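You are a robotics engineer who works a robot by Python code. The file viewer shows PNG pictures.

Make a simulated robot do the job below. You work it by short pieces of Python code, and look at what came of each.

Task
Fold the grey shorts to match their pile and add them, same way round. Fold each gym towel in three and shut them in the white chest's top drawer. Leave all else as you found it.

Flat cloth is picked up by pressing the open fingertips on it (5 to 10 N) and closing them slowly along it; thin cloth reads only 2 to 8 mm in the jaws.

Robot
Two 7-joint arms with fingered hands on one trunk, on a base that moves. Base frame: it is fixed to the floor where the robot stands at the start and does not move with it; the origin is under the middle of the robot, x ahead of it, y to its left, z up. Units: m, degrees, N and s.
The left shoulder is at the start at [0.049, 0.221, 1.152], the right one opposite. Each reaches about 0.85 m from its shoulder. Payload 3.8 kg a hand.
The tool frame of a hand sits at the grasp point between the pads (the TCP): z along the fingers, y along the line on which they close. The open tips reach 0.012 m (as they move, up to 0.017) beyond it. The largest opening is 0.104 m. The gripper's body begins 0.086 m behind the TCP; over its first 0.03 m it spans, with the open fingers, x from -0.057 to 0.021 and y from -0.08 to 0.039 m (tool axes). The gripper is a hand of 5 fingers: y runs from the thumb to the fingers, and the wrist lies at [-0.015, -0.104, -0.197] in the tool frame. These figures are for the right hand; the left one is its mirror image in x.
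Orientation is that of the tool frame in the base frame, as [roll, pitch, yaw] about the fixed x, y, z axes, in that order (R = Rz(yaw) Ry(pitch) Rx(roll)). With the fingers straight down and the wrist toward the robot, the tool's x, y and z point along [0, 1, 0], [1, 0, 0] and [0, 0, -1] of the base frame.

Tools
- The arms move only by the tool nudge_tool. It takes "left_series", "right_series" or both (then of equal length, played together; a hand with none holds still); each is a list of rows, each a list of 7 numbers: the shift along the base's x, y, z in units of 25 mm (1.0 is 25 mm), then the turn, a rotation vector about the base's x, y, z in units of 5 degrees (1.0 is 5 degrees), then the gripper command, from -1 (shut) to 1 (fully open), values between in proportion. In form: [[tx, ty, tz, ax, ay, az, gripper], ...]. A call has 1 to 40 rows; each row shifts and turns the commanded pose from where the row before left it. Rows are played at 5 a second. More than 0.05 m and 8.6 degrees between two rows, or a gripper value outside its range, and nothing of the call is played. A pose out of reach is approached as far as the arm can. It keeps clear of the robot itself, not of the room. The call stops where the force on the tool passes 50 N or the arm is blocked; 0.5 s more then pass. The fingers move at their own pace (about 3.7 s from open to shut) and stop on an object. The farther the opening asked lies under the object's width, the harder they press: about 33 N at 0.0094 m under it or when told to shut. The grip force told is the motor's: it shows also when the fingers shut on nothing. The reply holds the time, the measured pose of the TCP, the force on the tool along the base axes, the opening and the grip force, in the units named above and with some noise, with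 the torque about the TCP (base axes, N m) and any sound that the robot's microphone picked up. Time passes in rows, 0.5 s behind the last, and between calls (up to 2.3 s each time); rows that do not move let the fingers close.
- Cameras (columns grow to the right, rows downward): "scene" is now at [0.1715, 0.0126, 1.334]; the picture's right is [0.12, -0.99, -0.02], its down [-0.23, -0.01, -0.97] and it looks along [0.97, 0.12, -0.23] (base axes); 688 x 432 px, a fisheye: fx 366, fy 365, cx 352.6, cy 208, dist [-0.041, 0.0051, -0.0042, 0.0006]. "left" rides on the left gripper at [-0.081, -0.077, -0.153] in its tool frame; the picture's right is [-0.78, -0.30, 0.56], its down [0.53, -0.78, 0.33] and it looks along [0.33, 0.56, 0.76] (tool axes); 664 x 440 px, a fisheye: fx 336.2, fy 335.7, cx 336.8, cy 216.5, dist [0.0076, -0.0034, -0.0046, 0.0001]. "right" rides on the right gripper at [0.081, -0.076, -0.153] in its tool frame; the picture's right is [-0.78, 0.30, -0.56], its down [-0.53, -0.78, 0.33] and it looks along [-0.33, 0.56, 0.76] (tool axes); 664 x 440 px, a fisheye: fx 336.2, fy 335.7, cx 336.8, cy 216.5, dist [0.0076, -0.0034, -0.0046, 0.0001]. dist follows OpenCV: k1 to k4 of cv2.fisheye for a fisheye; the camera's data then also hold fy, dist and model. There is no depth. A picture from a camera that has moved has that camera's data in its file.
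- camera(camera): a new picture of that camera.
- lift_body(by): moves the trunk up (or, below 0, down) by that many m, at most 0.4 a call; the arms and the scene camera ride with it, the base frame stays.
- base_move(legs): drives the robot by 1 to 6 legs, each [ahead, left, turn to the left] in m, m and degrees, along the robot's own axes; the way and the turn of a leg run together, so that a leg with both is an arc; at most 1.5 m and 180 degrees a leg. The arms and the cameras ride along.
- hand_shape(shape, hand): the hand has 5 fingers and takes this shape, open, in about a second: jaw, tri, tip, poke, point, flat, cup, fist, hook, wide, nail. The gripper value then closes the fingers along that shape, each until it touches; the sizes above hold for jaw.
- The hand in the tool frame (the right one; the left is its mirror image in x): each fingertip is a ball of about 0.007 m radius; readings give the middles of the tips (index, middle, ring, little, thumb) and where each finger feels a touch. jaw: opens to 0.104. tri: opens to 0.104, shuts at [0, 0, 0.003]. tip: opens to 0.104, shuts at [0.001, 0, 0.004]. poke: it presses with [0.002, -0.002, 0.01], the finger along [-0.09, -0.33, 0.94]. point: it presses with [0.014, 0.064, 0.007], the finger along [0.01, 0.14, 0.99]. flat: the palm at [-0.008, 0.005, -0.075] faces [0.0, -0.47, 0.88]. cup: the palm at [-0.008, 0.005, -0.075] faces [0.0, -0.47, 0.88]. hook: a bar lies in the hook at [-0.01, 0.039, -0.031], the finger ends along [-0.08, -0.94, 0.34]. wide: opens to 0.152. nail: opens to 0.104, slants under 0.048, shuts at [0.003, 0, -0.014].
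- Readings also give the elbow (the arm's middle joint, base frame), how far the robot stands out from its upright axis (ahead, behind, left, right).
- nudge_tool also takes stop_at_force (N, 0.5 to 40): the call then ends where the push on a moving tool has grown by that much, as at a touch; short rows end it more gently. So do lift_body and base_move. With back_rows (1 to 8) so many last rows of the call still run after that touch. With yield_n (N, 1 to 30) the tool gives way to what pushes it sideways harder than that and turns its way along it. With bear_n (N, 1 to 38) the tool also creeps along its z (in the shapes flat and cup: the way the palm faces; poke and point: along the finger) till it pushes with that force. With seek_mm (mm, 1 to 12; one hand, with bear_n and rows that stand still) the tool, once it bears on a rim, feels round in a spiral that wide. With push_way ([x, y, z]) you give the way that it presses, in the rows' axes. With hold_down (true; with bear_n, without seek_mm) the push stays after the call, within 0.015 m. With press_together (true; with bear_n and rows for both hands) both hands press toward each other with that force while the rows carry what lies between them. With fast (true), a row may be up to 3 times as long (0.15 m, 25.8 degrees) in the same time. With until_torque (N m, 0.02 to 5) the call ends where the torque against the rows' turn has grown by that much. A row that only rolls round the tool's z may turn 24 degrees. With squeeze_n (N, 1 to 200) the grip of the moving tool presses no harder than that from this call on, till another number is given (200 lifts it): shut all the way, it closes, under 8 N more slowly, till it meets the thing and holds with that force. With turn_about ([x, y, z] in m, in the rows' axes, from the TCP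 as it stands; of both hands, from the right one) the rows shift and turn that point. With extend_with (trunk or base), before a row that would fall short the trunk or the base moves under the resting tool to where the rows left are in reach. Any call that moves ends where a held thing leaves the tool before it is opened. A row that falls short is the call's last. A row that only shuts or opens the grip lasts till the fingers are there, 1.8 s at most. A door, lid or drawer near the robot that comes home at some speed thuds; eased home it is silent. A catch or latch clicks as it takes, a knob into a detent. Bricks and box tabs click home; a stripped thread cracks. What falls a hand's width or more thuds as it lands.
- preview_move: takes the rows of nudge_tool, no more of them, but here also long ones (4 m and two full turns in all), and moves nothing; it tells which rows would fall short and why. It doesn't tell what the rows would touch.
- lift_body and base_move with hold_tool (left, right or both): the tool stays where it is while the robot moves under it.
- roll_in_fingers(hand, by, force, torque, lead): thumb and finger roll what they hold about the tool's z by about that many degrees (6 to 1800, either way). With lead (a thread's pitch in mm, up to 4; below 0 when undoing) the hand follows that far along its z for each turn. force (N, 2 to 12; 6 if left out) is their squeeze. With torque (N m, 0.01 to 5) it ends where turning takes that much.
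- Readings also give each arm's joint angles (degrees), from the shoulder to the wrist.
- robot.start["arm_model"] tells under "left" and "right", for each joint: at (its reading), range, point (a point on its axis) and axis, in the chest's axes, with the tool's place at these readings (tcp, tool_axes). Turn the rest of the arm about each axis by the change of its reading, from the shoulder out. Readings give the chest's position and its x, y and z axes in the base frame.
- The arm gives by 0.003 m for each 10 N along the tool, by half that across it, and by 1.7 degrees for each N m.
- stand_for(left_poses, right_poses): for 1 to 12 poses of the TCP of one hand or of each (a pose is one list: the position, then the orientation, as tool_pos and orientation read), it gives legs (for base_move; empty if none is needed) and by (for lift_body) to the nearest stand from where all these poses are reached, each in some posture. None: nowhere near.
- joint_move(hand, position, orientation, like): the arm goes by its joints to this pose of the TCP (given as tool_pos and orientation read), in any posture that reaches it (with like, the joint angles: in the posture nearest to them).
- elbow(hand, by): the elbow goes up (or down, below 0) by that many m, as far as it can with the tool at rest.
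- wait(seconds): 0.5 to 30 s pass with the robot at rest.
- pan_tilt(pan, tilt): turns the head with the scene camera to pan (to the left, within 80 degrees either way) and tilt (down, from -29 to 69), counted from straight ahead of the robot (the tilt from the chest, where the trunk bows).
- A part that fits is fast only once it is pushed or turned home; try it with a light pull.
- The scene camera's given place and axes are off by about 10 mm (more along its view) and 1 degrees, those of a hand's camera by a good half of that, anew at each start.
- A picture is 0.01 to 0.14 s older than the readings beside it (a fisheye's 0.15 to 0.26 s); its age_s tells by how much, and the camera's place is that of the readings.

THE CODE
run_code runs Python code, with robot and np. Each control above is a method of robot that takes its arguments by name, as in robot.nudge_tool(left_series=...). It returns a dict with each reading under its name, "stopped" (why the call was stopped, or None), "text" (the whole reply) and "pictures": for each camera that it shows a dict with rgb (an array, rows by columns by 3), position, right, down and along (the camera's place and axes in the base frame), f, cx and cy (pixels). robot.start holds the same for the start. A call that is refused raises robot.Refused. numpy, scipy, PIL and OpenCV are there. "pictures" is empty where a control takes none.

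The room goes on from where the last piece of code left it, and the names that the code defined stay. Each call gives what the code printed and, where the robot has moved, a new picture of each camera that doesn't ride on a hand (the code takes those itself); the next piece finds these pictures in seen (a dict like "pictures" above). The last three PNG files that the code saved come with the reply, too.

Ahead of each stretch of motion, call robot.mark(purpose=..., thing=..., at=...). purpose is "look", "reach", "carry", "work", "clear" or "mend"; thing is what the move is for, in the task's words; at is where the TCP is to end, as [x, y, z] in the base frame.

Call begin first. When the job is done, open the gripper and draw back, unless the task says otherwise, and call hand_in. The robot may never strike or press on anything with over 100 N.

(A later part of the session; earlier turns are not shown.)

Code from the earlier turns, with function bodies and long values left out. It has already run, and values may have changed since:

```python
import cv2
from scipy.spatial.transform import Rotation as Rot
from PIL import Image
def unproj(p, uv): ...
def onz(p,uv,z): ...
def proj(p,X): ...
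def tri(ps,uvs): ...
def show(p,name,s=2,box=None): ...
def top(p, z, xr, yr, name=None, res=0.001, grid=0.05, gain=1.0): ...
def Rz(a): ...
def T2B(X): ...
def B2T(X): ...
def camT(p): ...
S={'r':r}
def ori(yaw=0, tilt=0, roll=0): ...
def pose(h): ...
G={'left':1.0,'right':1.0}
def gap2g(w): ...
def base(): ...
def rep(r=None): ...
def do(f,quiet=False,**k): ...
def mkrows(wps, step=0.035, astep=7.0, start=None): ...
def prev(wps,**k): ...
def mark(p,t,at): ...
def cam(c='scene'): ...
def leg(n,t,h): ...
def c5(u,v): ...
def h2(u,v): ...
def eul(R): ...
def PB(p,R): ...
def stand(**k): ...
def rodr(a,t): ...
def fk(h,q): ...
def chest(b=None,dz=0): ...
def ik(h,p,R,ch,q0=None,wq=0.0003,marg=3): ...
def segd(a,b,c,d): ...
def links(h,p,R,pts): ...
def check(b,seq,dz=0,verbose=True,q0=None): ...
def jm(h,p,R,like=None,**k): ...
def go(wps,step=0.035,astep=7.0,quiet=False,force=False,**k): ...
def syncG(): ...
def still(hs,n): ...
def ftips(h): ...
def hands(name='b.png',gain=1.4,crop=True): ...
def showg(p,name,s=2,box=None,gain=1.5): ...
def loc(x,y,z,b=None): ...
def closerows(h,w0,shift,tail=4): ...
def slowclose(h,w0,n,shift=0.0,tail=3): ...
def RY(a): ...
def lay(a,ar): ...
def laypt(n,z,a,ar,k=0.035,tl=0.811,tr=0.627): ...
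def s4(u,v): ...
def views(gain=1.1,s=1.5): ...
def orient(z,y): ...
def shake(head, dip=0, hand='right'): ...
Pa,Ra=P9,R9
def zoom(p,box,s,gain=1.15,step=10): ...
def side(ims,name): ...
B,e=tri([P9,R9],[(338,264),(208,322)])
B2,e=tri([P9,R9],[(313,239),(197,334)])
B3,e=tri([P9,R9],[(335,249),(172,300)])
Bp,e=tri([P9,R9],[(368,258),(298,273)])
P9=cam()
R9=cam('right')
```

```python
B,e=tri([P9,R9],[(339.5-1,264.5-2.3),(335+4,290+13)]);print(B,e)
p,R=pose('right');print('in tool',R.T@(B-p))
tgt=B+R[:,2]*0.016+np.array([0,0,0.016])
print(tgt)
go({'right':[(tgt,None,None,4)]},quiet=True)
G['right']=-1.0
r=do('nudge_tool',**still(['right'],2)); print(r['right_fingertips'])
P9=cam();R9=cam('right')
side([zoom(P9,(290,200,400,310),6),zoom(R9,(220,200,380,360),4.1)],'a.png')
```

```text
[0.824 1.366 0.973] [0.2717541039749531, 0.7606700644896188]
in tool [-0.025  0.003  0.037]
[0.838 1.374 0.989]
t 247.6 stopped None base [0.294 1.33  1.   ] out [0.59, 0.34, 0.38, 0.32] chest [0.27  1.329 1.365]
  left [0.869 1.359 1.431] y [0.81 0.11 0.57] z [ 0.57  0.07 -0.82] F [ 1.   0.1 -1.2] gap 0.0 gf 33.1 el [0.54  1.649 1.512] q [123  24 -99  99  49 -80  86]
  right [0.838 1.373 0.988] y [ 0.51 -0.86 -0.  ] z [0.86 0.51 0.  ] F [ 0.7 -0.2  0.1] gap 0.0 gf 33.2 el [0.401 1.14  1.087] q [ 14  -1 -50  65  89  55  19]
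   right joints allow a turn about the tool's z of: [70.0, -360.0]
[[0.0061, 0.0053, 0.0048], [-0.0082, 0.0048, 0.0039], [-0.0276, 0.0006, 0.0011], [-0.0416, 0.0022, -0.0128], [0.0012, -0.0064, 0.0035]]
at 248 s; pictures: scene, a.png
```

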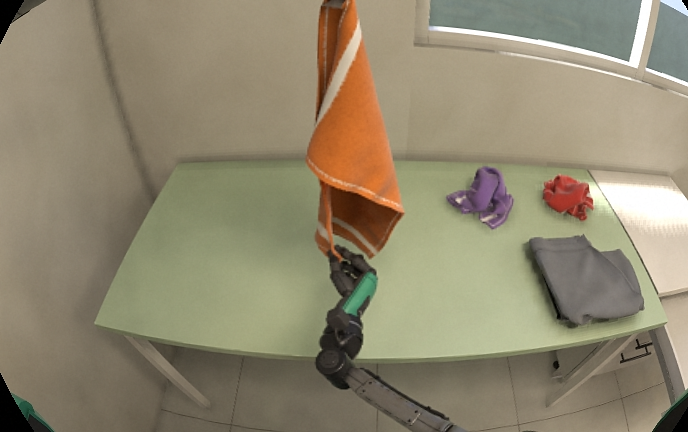

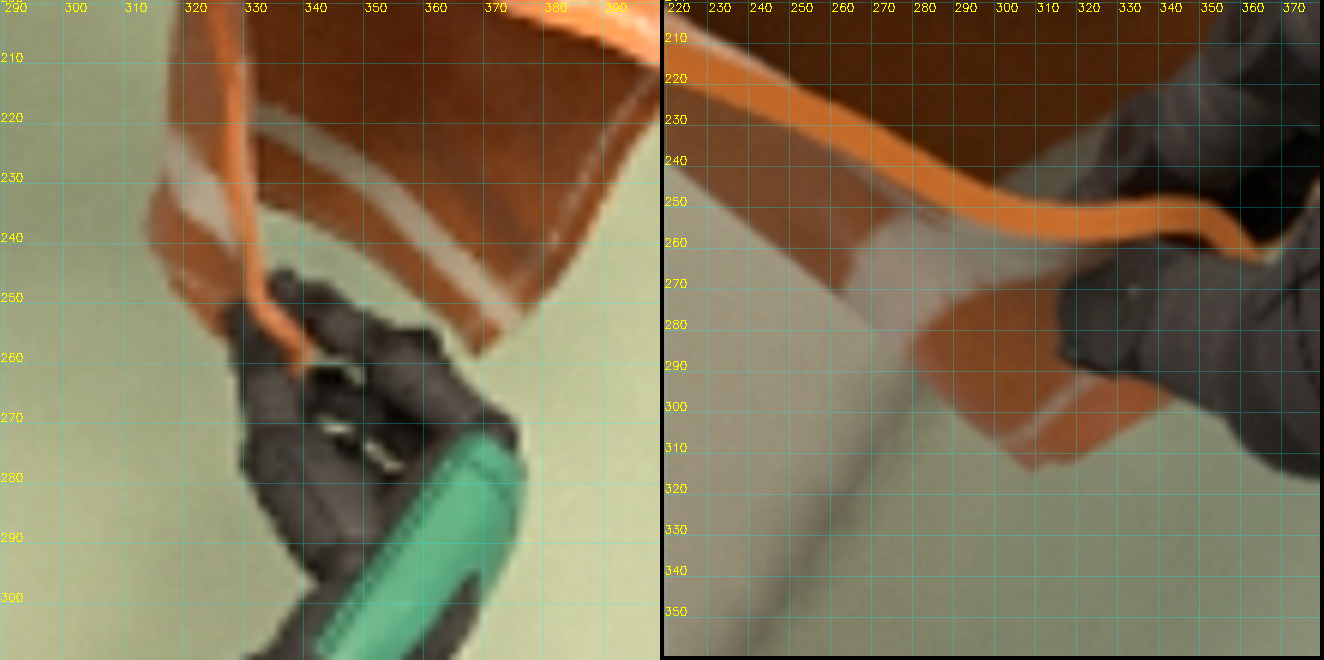

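```python
def slerp(R1,R2,f): return Rot.from_rotvec(Rot.from_matrix(R2@R1.T).as_rotvec()*f).as_matrix()@R1
def spread(top_,low_,c,RT,RL_,rad=0.219,fs=(0.25,0.5,0.75,1.0)):
    # rotate the held edge from hanging to level; top_ hand goes to its own side
    pT,QT=pose(top_);pL,QL=pose(low_); c0=(pT+pL)/2; s=1 if top_=='left' else -1
    u0=(pT-pL)/np.linalg.norm(pT-pL); u1=np.array([0,s,0.]); w={top_:[],low_:[]}
    for f in fs:
        u=(1-f)*u0+f*u1; u/=np.linalg.norm(u); cc=c0+(np.array(c)-c0)*f; rr=rad-0.012*np.sin(np.pi*f)
        w[top_].append((cc+u*rr,slerp(QT,RT,f),-1)); w[low_].append((cc-u*rr,slerp(QL,RL_,f),-1))
    return w
w=spread('left','right',[0.78,1.335,1.19],ori(-88,12),ori(20,12))
print(check(base(),[{h:w[h][i][:2] for h in w} for i in range(4)],q0={h:S['r'][h+'_joint angles'] for h in w}))
mark('work','orange gym towel',w['right'][-1][0])
go(w,step=0.022,astep=6)
P9,L9,R9=views()
```

```text
l e0.000 a0.0 q[121  48 -98 110  59 -55  58] el[0.49 1.75 1.47] r e0.000 a0.0 q[ 11  25 -51  94 113  42 -16] el[0.38 1.01 1.1 ] clr 0.308
 l e0.000 a0.0 q[109  65 -91 108  95 -42   3] el[0.44 1.81 1.41] r e0.000 a0.0 q[ 24  57 -59 115 149  37 -45] el[0.4  0.88 1.21] clr 0.308
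 l e0.000 a0.0 q[ 93  68 -84  97 126 -54 -47] el[0.44 1.81 1.37] r e0.008 a6.1 q[ 116   72 -144  123  161   27  -44] el[0.43 0.84 1.39] clr 0.332
 l e0.000 a0.0 q[ 86  60 -84  82 134 -73 -73] el[0.47 1.79 1.35] r e0.041 a23.6 q[ 123   79 -144  121  161   10  -67] el[0.39 0.83 1.38] clr 0.332
[ 0.041 23.562  0.308]
NOT RUN (rows from 0 of 20): right hand would fall short: row 14, 15, 16, 17, 18, 19, 20 (row 14: joint 3, 5 at its end (1 is at the shoulder); short by 0.007 m and 2.0 degrees; another posture of the arm reaches the last pose; with extend_with the robot looks for a place from which the rows are in reach)
Traceback (most recent call last):
  File "code79", line 13, in <module>
    go(w,step=0.022,astep=6)
    ~~^^^^^^^^^^^^^^^^^^^^^^
  File "code19", line 8, in go
    print('NOT RUN (rows from %d of %d):'%(a,n),'\n'.join(l for l in t.split('\n') if 'fingertips at' not in l)); raise RuntimeError('unreachable')
                                                                                                                  ^^^^^^^^^^^^^^^^^^^^^^^^^^^^^^^^^
RuntimeError: unreachable
at 248 s; pictures: scene
```

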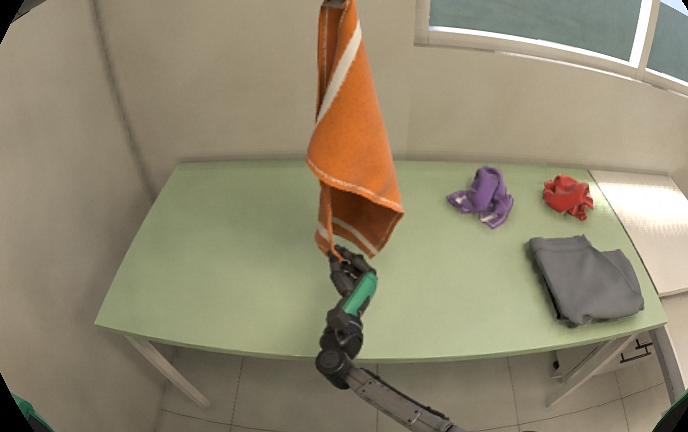

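```python
QR=[shake(62,12),ori(-5,0,58),ori(8,6,30),ori(20,12,5)]
w['right']=[(x[0],Q,-1) for x,Q in zip(w['right'],QR)]
print(check(base(),[{h:w[h][i][:2] for h in w} for i in range(4)],q0={h:S['r'][h+'_joint angles'] for h in w}))
go(w,step=0.022,astep=6)
P9,L9,R9=views()
```

```text
l e0.000 a0.0 q[121  48 -98 110  59 -55  58] el[0.49 1.75 1.47] r e0.000 a0.0 q[ -4   5 -14  93  55 -12  30] el[0.32 1.09 1.07] clr 0.318
 l e0.000 a0.0 q[109  65 -91 108  95 -42   3] el[0.44 1.81 1.41] r e0.000 a0.0 q[  5  29 -10 101  68 -45  28] el[0.37 0.97 1.11] clr 0.332
 l e0.000 a0.0 q[ 93  68 -84  97 126 -54 -47] el[0.44 1.81 1.37] r e0.000 a0.0 q[ 15  45  -9 112  63 -63  25] el[0.4  0.91 1.17] clr 0.332
 l e0.000 a0.0 q[ 86  60 -84  82 134 -73 -73] el[0.47 1.79 1.35] r e0.000 a0.0 q[ 22  54 -11 123  57 -70  19] el[0.41 0.88 1.21] clr 0.332
[0.    0.03  0.318]
t 253.7 stopped None base [0.294 1.33  1.   ] out [0.55, 0.34, 0.52, 0.57] chest [0.27  1.329 1.365]
  left [0.78  1.555 1.19 ] y [ 0.04 -0.98  0.2 ] z [ 0.01 -0.2  -0.98] F [ 0.1 -0.9 -0.3] gap 0.0 gf 32.7 el [0.474 1.792 1.371] q [ 92  60 -94  83 138 -71 -75]
  right [0.78  1.116 1.19 ] y [0.92 0.34 0.21] z [ 0.16  0.15 -0.97] F [ 0.5  0.9 -1. ] gap 0.0 gf 33.0 el [0.403 0.831 1.394] q [ 119   78 -122  122   70  -39   37]
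   left joints allow a turn about the tool's z of: [110.0, -230.0] | right joints allow a turn about the tool's z of: [140.0, -190.0]
at 254 s; pictures: scene, a.png, b.png
```

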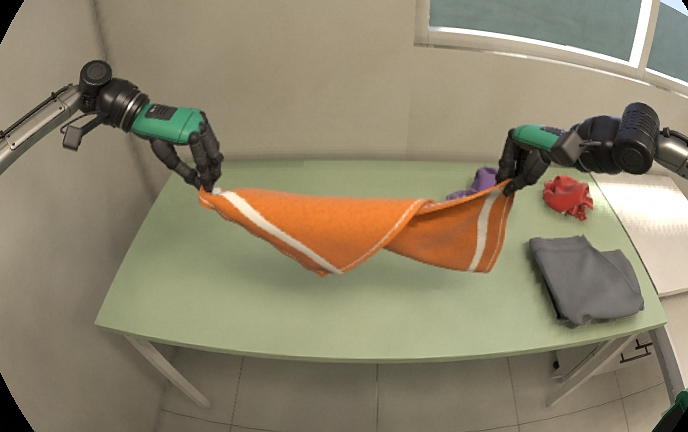

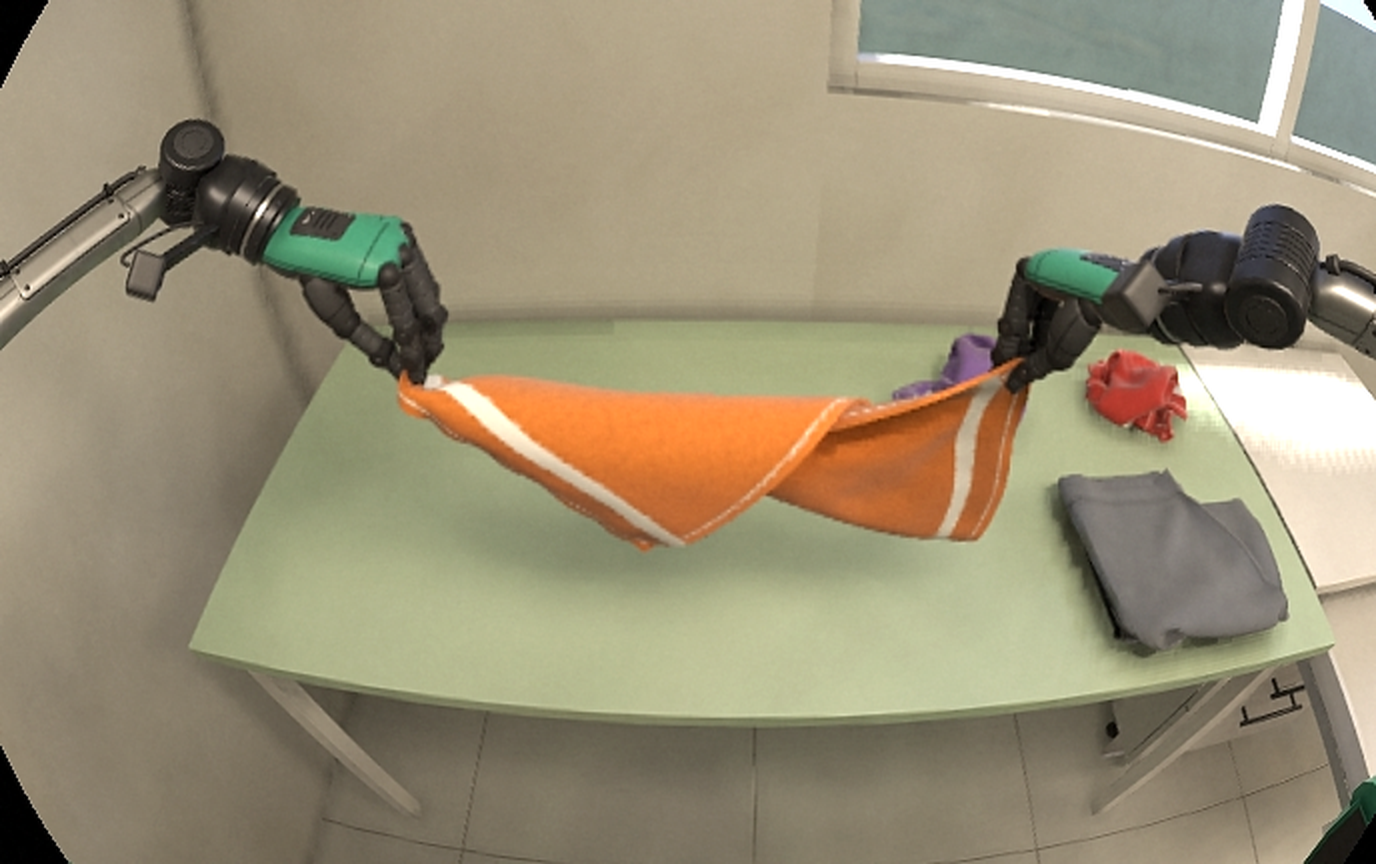

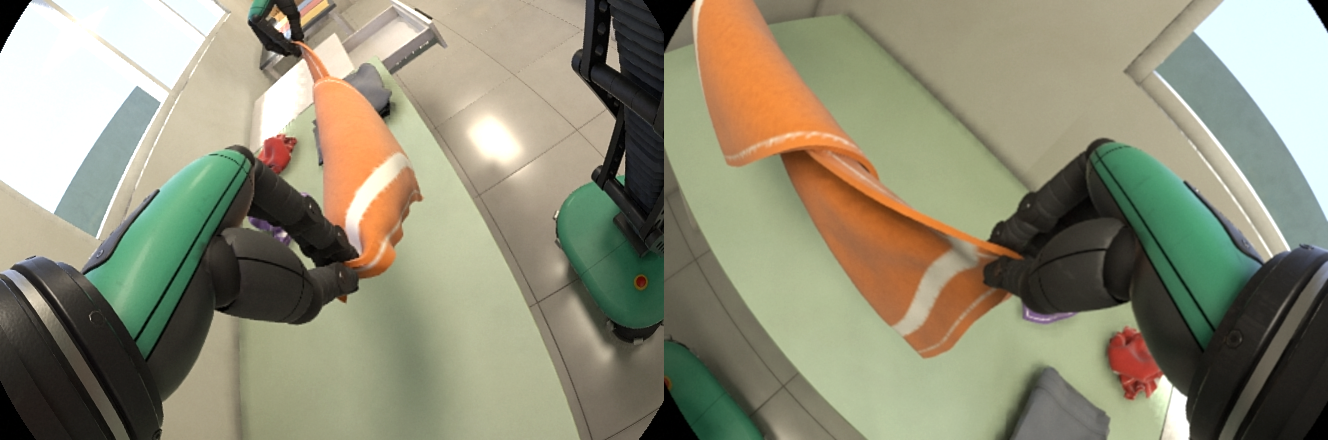

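```python
P9,L9,R9=cam(),cam('left'),cam('right')
side([zoom(P9,(290,220,390,300),5),zoom(L9,(370,140,450,240),5),zoom(R9,(30,100,130,190),4.5)],'a.png')
```

```text
at 255 s; pictures: a.png
```

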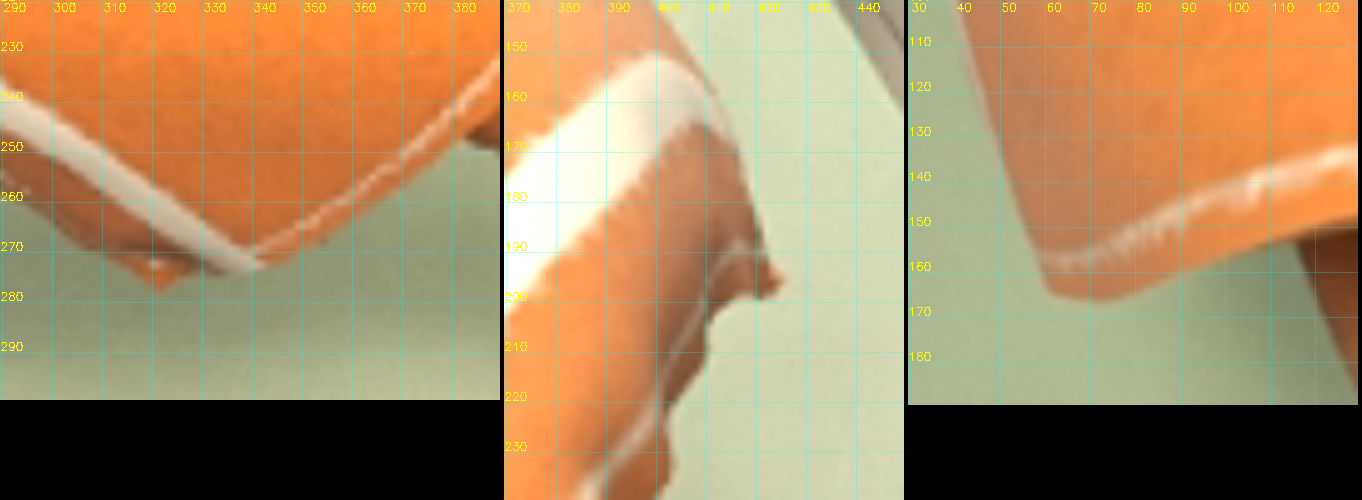

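```python
Ap,e=tri([P9,L9],[(322,277),(425,196)]);print(Ap,e,np.linalg.norm(Ap-pose('left')[0]))
print(tri([P9,R9],[(488,272),(262,356)]))
print(proj(L9,ftips('left')), proj(P9,ftips('left')))
showg(L9,'a.png',4,(270,150,450,330),1.2)
```

```text
[0.745 1.388 1.027] [1.9736918484510708, 2.6738982637433932] 0.23558932930779317
(array([0.807, 1.084, 0.968]), [2.4567881379590797, 4.171679636777055])
[[345.379 261.779]
 [328.002 273.257]
 [298.967 297.476]
 [267.71  301.988]
 [342.093 286.303]] [[207.115 189.567]
 [209.606 184.007]
 [208.239 173.468]
 [208.495 161.427]
 [200.105 187.508]]
at 255 s; pictures: a.png
```

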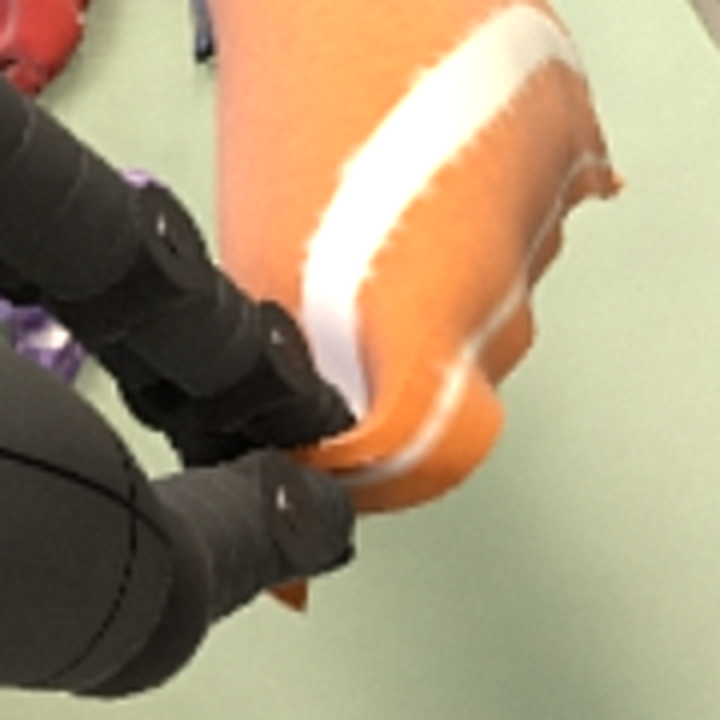

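```python
go({'left':[([0.79,1.553,0.985],ori(-80,10),-1),([0.86,1.553,0.92],ori(-70,8),-1),([0.93,1.553,0.86],ori(-60,6),-1)],
    'right':[([0.79,1.118,0.985],ori(20,10),-1),([0.87,1.118,0.92],ori(20,5),-1),([0.95,1.12,0.855],ori(20,0),-1)]},step=0.028,quiet=True)
go({'right':[(None,None,gap2g(0.04),2),([0.94,1.11,0.92],ori(25,0),gap2g(0.04),3),([0.83,1.2,0.97],ori(35,0),gap2g(0.04))]})
P9,L9,R9=views()
top(P9,0.805,(0.65,1.15),(1.0,1.7),'c.png',res=0.0006,grid=0.05,gain=1.1)
```

```text
NOT RUN (rows from 0 of 16): left hand would fall short: row 14, 15, 16 (row 14: the arm is stretched; short by 0.015 m and 2.0 degrees; the last pose is in reach with the trunk moved by -0.2 m; with extend_with the robot looks for a place from which the rows are in reach)
right hand would fall short: row 16 (row 16: the arm is stretched; short by 0.005 m and 0.0 degrees; the last pose is in reach with the trunk moved by -0.1 m; with extend_with the robot looks for a place from which the rows are in reach)
Traceback (most recent call last):
  File "code83", line 1, in <module>
    go({'left':[([0.79,1.553,0.985],ori(-80,10),-1),([0.86,1.553,0.92],ori(-70,8),-1),([0.93,1.553,0.86],ori(-60,6),-1)],
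    ~~^^^^^^^^^^^^^^^^^^^^^^^^^^^^^^^^^^^^^^^^^^^^^^^^^^^^^^^^^^^^^^^^^^^^^^^^^^^^^^^^^^^^^^^^^^^^^^^^^^^^^^^^^^^^^^^^^^^
  File "code19", line 8, in go
    print('NOT RUN (rows from %d of %d):'%(a,n),'\n'.join(l for l in t.split('\n') if 'fingertips at' not in l)); raise RuntimeError('unreachable')
                                                                                                                  ^^^^^^^^^^^^^^^^^^^^^^^^^^^^^^^^^
RuntimeError: unreachable
at 255 s; pictures: scene
```

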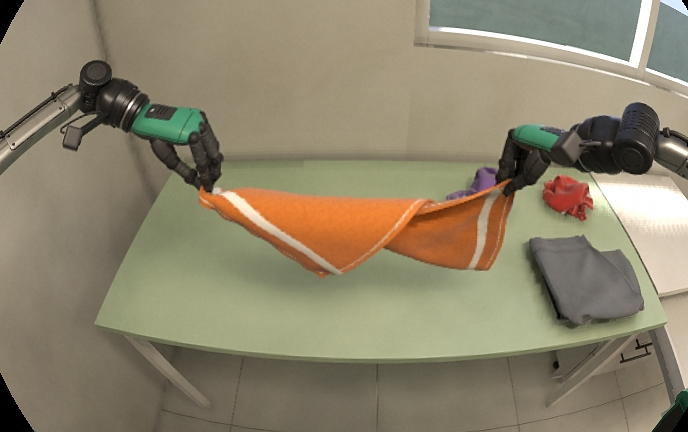

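```python
do('lift_body',by=-0.15,quiet=True)
go({'left':[([0.79,1.553,0.985],ori(-80,10),-1),([0.86,1.553,0.92],ori(-70,8),-1),([0.93,1.553,0.86],ori(-60,6),-1)],
    'right':[([0.79,1.118,0.985],ori(20,10),-1),([0.87,1.118,0.92],ori(20,5),-1),([0.95,1.12,0.855],ori(20,0),-1)]},step=0.028,quiet=True)
go({'right':[(None,None,gap2g(0.04),2),([0.94,1.11,0.92],ori(25,0),gap2g(0.04),3),([0.83,1.17,0.97],ori(35,0),gap2g(0.04))]})
P9,L9,R9=views()
top(P9,0.805,(0.65,1.15),(1.0,1.7),'c.png',res=0.0006,grid=0.05,gain=1.1)
```

```text
t 263.4 stopped None base [0.294 1.33  1.   ] out [0.7, 0.34, 0.42, 0.53] chest [0.292 1.33  1.213]
  left [0.93  1.553 0.859] y [ 0.49 -0.86  0.11] z [ 0.05 -0.1  -0.99] F [ 0.2 -0.4 -0.1] gap 0.0 gf 32.8 el [0.554 1.683 1.077] q [ 60  30 -45  48  90 -64 -64]
  right [0.83  1.17  0.969] y [0.82 0.57 0.  ] z [ 0.  0. -1.] F [ 0.1  0.1 -0.7] gap 0.0383 gf 0.1 el [0.507 0.878 1.15 ] q [ 72  58 -70 107  70 -58  14]
   right joints allow a turn about the tool's z of: [170.0, -170.0]
at 263 s; pictures: scene, a.png, b.png, c.png
```

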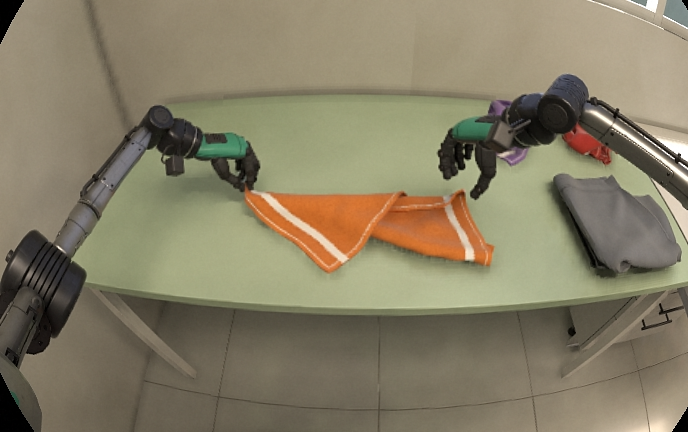

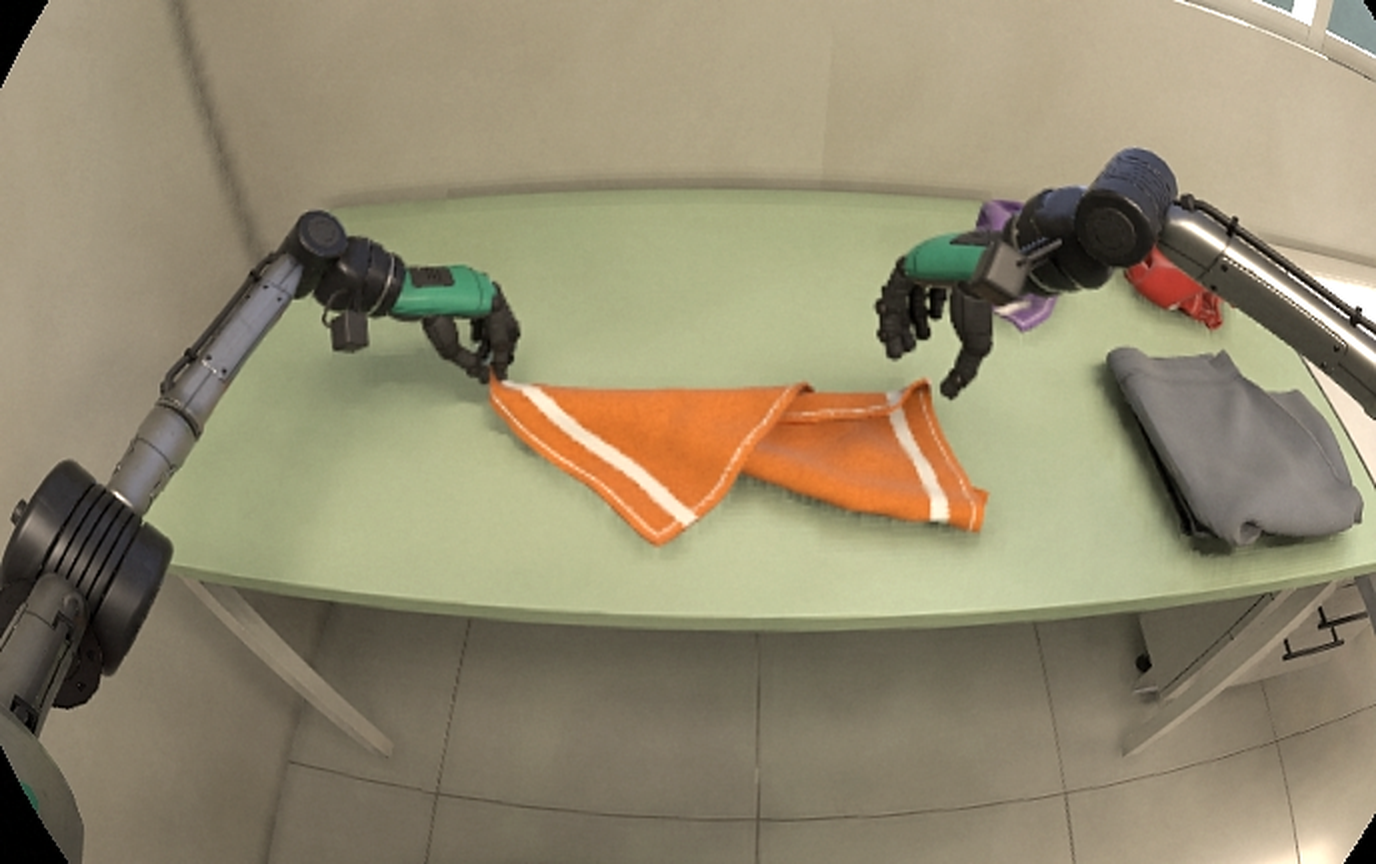

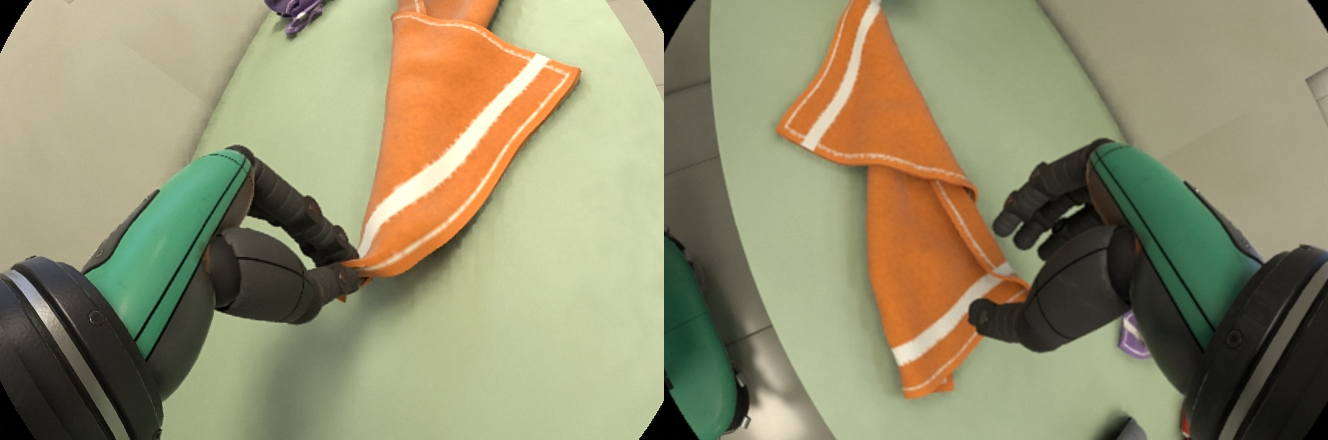

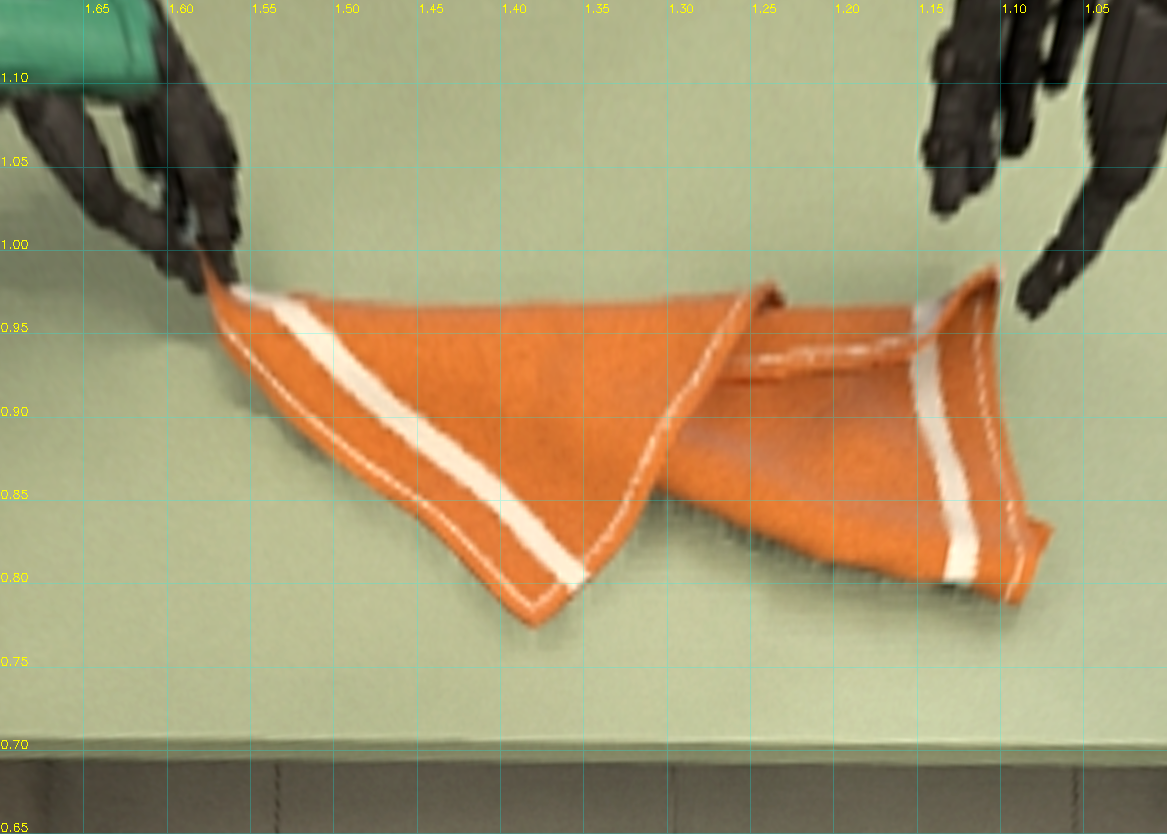

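```python
mark('reach','orange gym towel',[0.795,1.386,0.815])
go({'right':[([0.80,1.30,0.93],ori(0,2),gap2g(0.038)),([0.795,1.386,0.865],ori(-38,2),gap2g(0.037))]})
R9=cam('right');L9=cam('left');P9=cam()
ft=proj(R9,ftips('right'));print(ft)
side([zoom(R9,(270,190,430,350),4.3),top(R9,0.807,(0.72,0.88),(1.30,1.46),res=0.00025,grid=0.01,gain=1.1)],'c.png')
print(proj(L9,ftips('right')),proj(P9,ftips('right')))
side([zoom(L9,(480,0,640,160),4.3),zoom(P9,(270,180,400,310),4.5)],'b.png')
```

```text
t 266.3 stopped None base [0.294 1.33  1.   ] out [0.7, 0.34, 0.42, 0.32] chest [0.292 1.329 1.213]
  left [0.93  1.553 0.859] y [ 0.49 -0.86  0.11] z [ 0.05 -0.1  -0.99] F [ 0.2 -0.4 -0.1] gap 0.0 gf 32.7 el [0.555 1.683 1.078] q [ 60  30 -45  48  90 -64 -64]
  right [0.796 1.386 0.865] y [ 0.79 -0.61  0.03] z [ 0.02 -0.02 -1.  ] F [-0.1  0.4 -0.5] gap 0.0373 gf 0.0 el [0.59  1.132 1.066] q [  64    2  -80   79   22 -106  107]
   right joints allow a turn about the tool's z of: [60.0, -190.0]
[[338.122 238.555]
 [358.862 252.818]
 [384.831 264.258]
 [413.035 267.409]
 [319.9   324.881]]
[[505.775  16.612]
 [515.952   5.104]
 [523.556 -12.261]
 [524.041 -32.616]
 [577.529  25.638]] [[331.331 231.183]
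 [339.337 236.469]
 [347.5   239.737]
 [355.55  239.148]
 [313.154 253.311]]
at 267 s; pictures: scene, c.png, b.png
```

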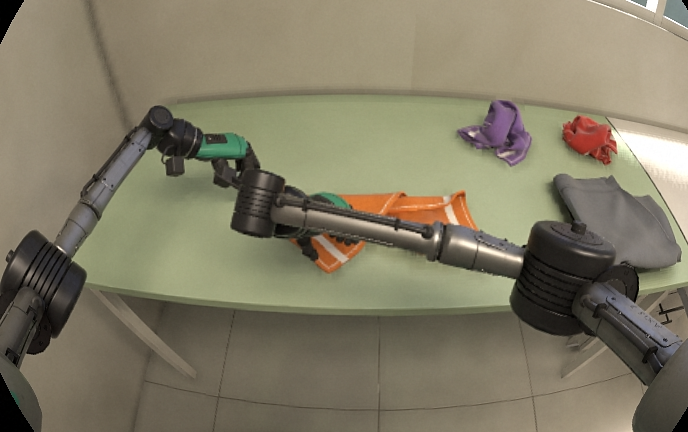

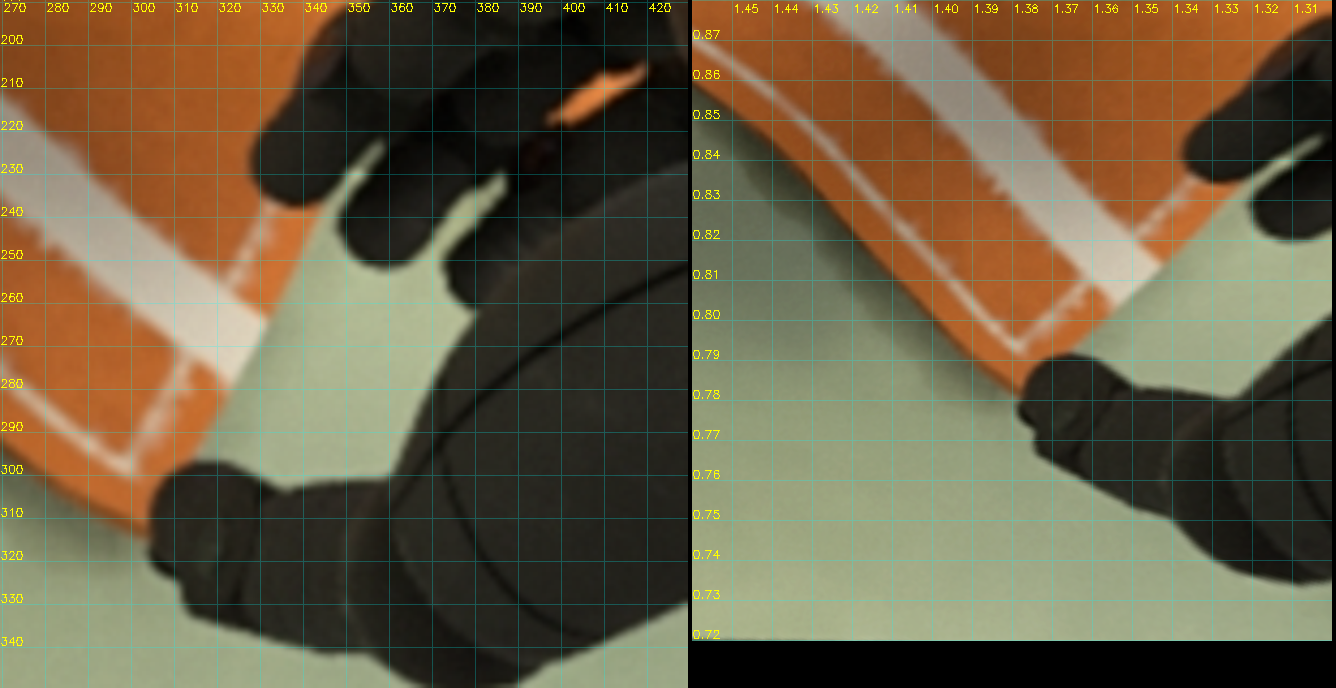

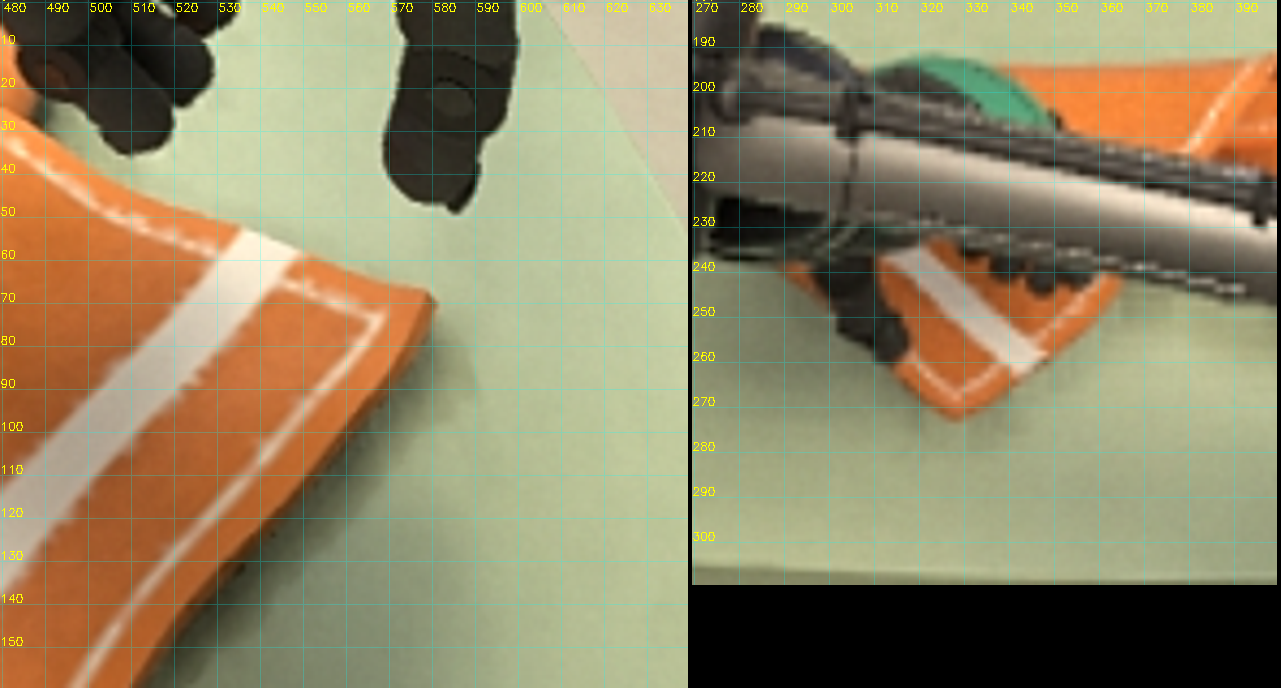

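```python
_cam=cam
def cam(c='scene'):
    p=camT(robot.camera(camera=c)['pictures'][c])
    if c=='right': p['cy']-=12;p['cx']-=1
    if c=='scene': p['cy']+=2
    return p
def pinch(hs,n=6,f=8,pic=True):
    do('nudge_tool',**still(hs,n),bear_n=f,quiet=True)
    if min(S['r'][h+'_ft_force'][2] for h in hs)<f*0.5: do('nudge_tool',**still(hs,4),bear_n=f,quiet=True)
    before=[cam(h) for h in hs]; zs=[round(pose(h)[0][2],3) for h in hs]
    for h in hs: G[h]=-1.0
    r=do('nudge_tool',**still(hs,4),bear_n=f)
    after=[cam(h) for h in hs]
    for h in hs:
        t=np.array(r[h+'_fingertips']); print(h,'z',zs,'index-thumb',np.linalg.norm(t[0]-t[4]).round(4),'mid-thumb',np.linalg.norm(t[1]-t[4]).round(4))
    ims=[]
    for b,a in zip(before,after):
        ims.append(np.vstack([np.array(Image.fromarray(x['rgb']).crop((240,170,440,350)).resize((500,450),Image.LANCZOS)) for x in (b,a)]))
    side([np.clip(i*1.25,0,255).astype(np.uint8) for i in ims],'c.png')
go({'right':[([0.795,1.386,0.838],ori(-40,2),None,2),([0.795,1.386,0.821],None,None,2)]},quiet=True)
mark('work','orange gym towel',[0.795,1.386,0.815])
pinch(['right'])
```

```text
t 273.5 stopped None base [0.294 1.33  1.   ] out [0.7, 0.34, 0.42, 0.32] chest [0.291 1.33  1.213]
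  left [0.93  1.554 0.859] y [ 0.49 -0.86  0.11] z [ 0.05 -0.1  -0.99] F [ 0.4 -0.3 -0.2] gap 0.0 gf 32.9 el [0.554 1.683 1.078] q [ 60  30 -45  48  90 -64 -64]
  right [0.796 1.387 0.818] y [ 0.77 -0.64  0.04] z [ 0.04 -0.02 -1.  ] F [0.5 0.9 8.9] gap 0.0 gf 33.1 el [0.578 1.142 1.047] q [  60    0  -82   73   18 -101  110]
   right joints allow a turn about the tool's z of: [40.0, -180.0]
right z [np.float64(0.817)] index-thumb 0.0087 mid-thumb 0.0128
at 274 s; pictures: scene, c.png
```

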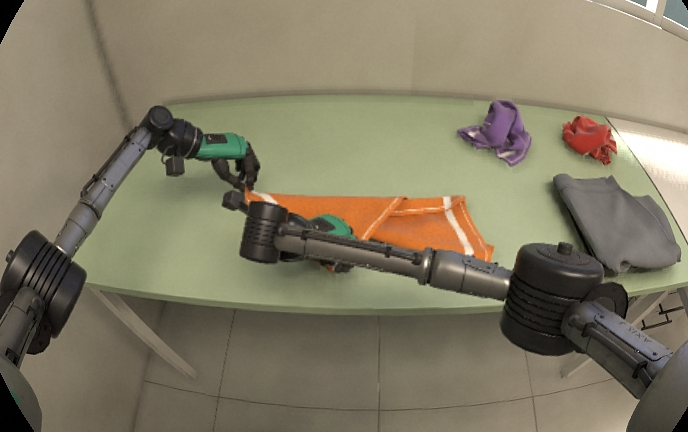

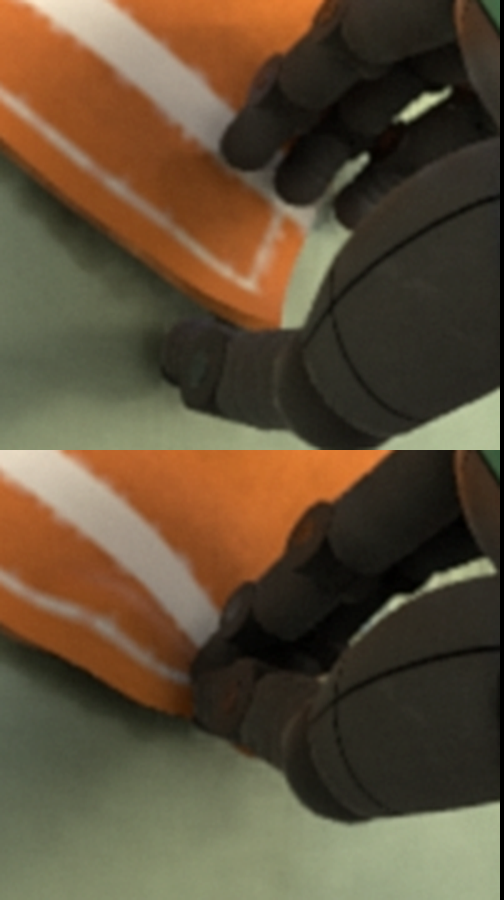

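```python
go({'right':[([0.798,1.386,0.855],None,-1,4)]})
L9,R9=hands(crop=False,gain=1.2)
print(S['r']['right_fingertips'])
```

```text
t 277.3 stopped None base [0.294 1.33  1.   ] out [0.7, 0.34, 0.42, 0.32] chest [0.292 1.33  1.213]
  left [0.931 1.554 0.859] y [ 0.49 -0.86  0.11] z [ 0.05 -0.1  -0.99] F [ 0.2 -0.4 -0.5] gap 0.0 gf 33.0 el [0.554 1.683 1.078] q [ 60  30 -45  48  90 -64 -64]
  right [0.798 1.386 0.852] y [ 0.77 -0.64  0.03] z [ 0.03 -0.02 -1.  ] F [-0.   0.3 -0.6] gap 0.0 gf 33.1 el [0.585 1.137 1.057] q [  62    1  -80   77   19 -105  108]
   right joints allow a turn about the tool's z of: [50.0, -190.0]
[[0.0078, 0.0035, 0.0045], [-0.0106, -0.0031, 0.0019], [-0.0282, 0.0002, 0.0009], [-0.0431, 0.0021, -0.0124], [-0.0011, 0.008, -0.0004]]
at 277 s; pictures: scene, b.png
```

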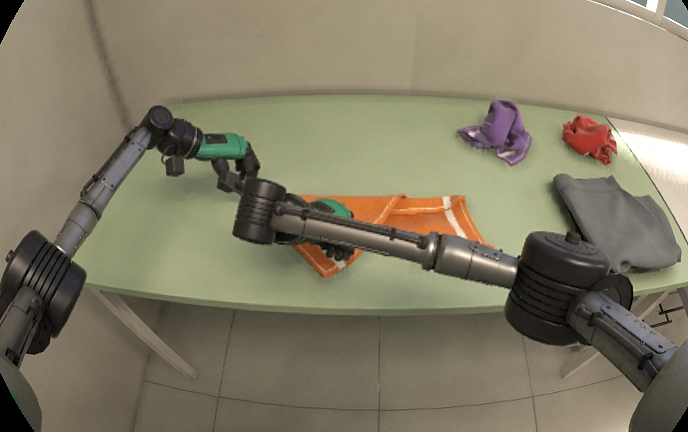

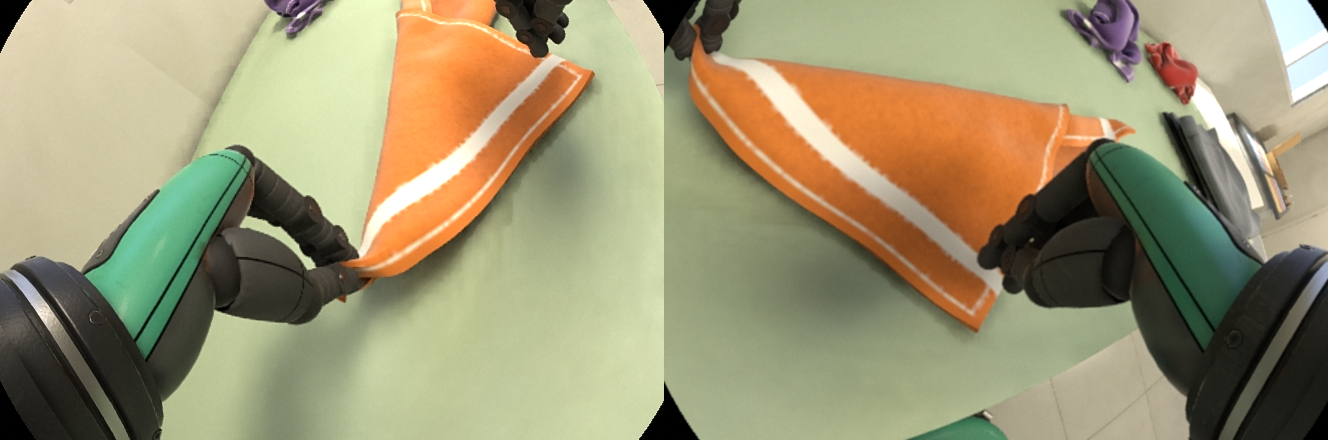

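```python
top(R9,0.809,(0.72,0.88),(1.30,1.46),'a.png',res=0.00025,grid=0.01,gain=1.1)
print(onz(R9,[(314,332)],0.809))
```

```text
[[0.762 1.387 0.809]]
at 277 s; pictures: a.png
```

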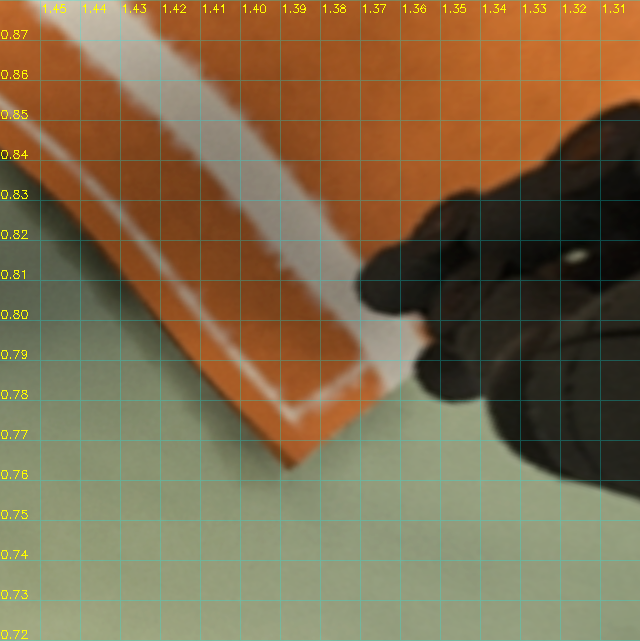

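```python
def pinch(hs,w0,n=6,f=8,rate=0.0035,shift=0.0):
    do('nudge_tool',**still(hs,n),bear_n=f,quiet=True)
    if min(S['r'][h+'_ft_force'][2] for h in hs)<f*0.5: do('nudge_tool',**still(hs,4),bear_n=f,quiet=True)
    print([l for l in S['r']['text'].split('\n') if 'touch' in l])
    before=[cam(h) for h in hs]; zs=[float(round(pose(h)[0][2],3)) for h in hs]
    sh=shift if isinstance(shift,dict) else {h:shift for h in hs}
    r=do('nudge_tool',**{h+'_series':slowclose(h,w0,int(w0/rate),sh[h],tail=1) for h in hs},bear_n=f)
    for h in hs: G[h]=-1.0
    if r['stopped']: r=do('nudge_tool',**still(hs,2),bear_n=f)
    after=[cam(h) for h in hs]
    for h in hs:
        t=np.array(r[h+'_fingertips']); print(h,'z',zs,'y: index',t[0][1],'mid',t[1][1],'thumb',t[4][1])
    ims=[]
    for b,a in zip(before,after):
        ims.append(np.vstack([np.array(Image.fromarray(x['rgb']).crop((235,170,435,350)).resize((500,450),Image.LANCZOS)) for x in (b,a)]))
    side([np.clip(i*1.25,0,255).astype(np.uint8) for i in ims],'c.png')
mark('mend','orange gym towel',[0.79,1.389,0.817])
go({'right':[([0.79,1.389,0.845],ori(-42,9),gap2g(0.046),7),([0.79,1.389,0.822],None,None,3)]},quiet=True)
pinch(['right'],0.046,shift=0.3)
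```

```text
['right_touch: [-, -, -, -, [0.0027, -0.0342, 0.0107]]']
t 286.5 stopped None base [0.294 1.33  1.   ] out [0.7, 0.34, 0.42, 0.32] chest [0.291 1.33  1.214]
  left [0.93  1.554 0.859] y [ 0.49 -0.86  0.11] z [ 0.05 -0.1  -0.99] F [-0.  -0.5 -0.3] gap 0.0 gf 33.1 el [0.555 1.683 1.078] q [ 60  30 -45  48  90 -64 -64]
  right [0.796 1.386 0.816] y [ 0.73 -0.66  0.16] z [ 0.13 -0.1  -0.99] F [ 0.4  2.  10.1] gap 0.0059 gf 32.8 el [0.579 1.158 1.054] q [  62   -3  -88   70   16 -103  116]
   right joints allow a turn about the tool's z of: [40.0, -110.0]
right z [0.82] y: index 0.0101 mid 0.0098 thumb 0.0025
at 287 s; pictures: scene, c.png
```

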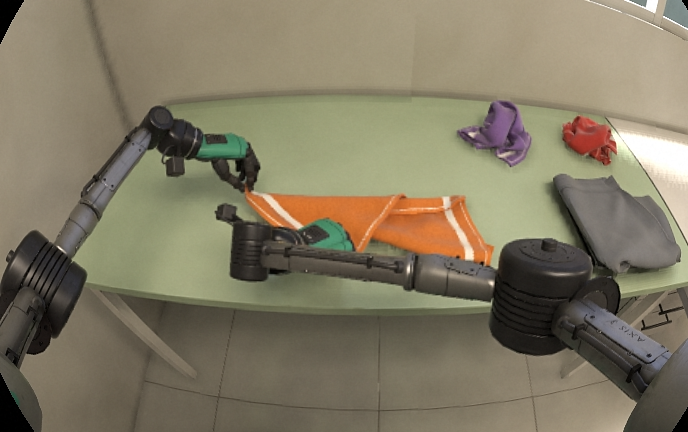

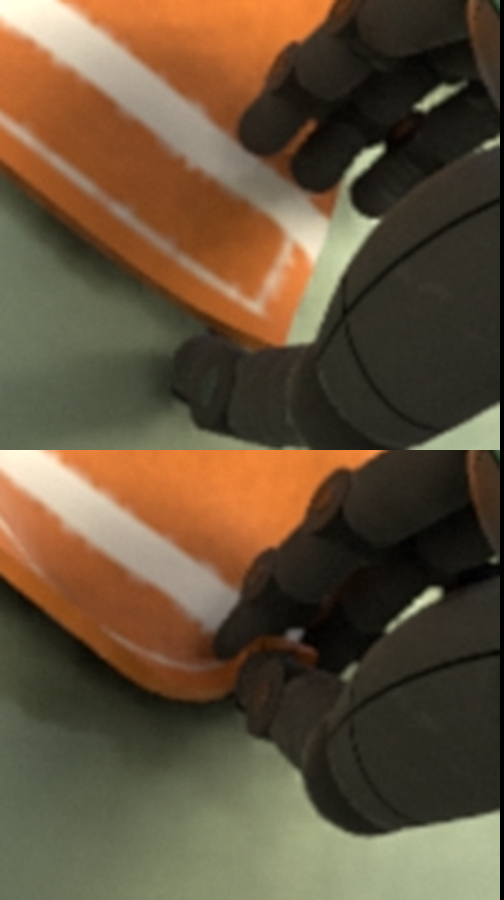

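```python
go({'left':[([0.925,1.555,0.885],ori(-52,6),-1,4),([0.87,1.50,1.02],ori(-30,10),-1,6),([0.82,1.45,1.2],ori(-10,20),-1,6)],
    'right':[([0.80,1.375,0.865],ori(-38,9),-1),([0.82,1.28,1.025],ori(-12,12),-1),([0.82,1.222,1.208],ori(8,20),-1)]},quiet=True)
do('lift_body',by=0.14)
P9,L9,R9=views()
```

```text
t 293.8 stopped None base [0.294 1.33  1.   ] out [0.56, 0.34, 0.44, 0.46] chest [0.271 1.33  1.356]
  left [0.821 1.449 1.339] y [ 0.93 -0.16  0.34] z [ 0.34 -0.06 -0.94] F [ 0.1 -0.2 -0.9] gap 0.0 gf 33.2 el [0.542 1.696 1.259] q [ 62  32 -34 116  37 -94  36]
  right [0.821 1.22  1.341] y [0.93 0.13 0.33] z [ 0.33  0.03 -0.94] F [ 0.4 -0.1 -0.4] gap 0.0036 gf 33.3 el [0.551 0.951 1.286] q [ 68  37 -40 116  40 -94  44]
at 294 s; pictures: scene, a.png, b.png
```

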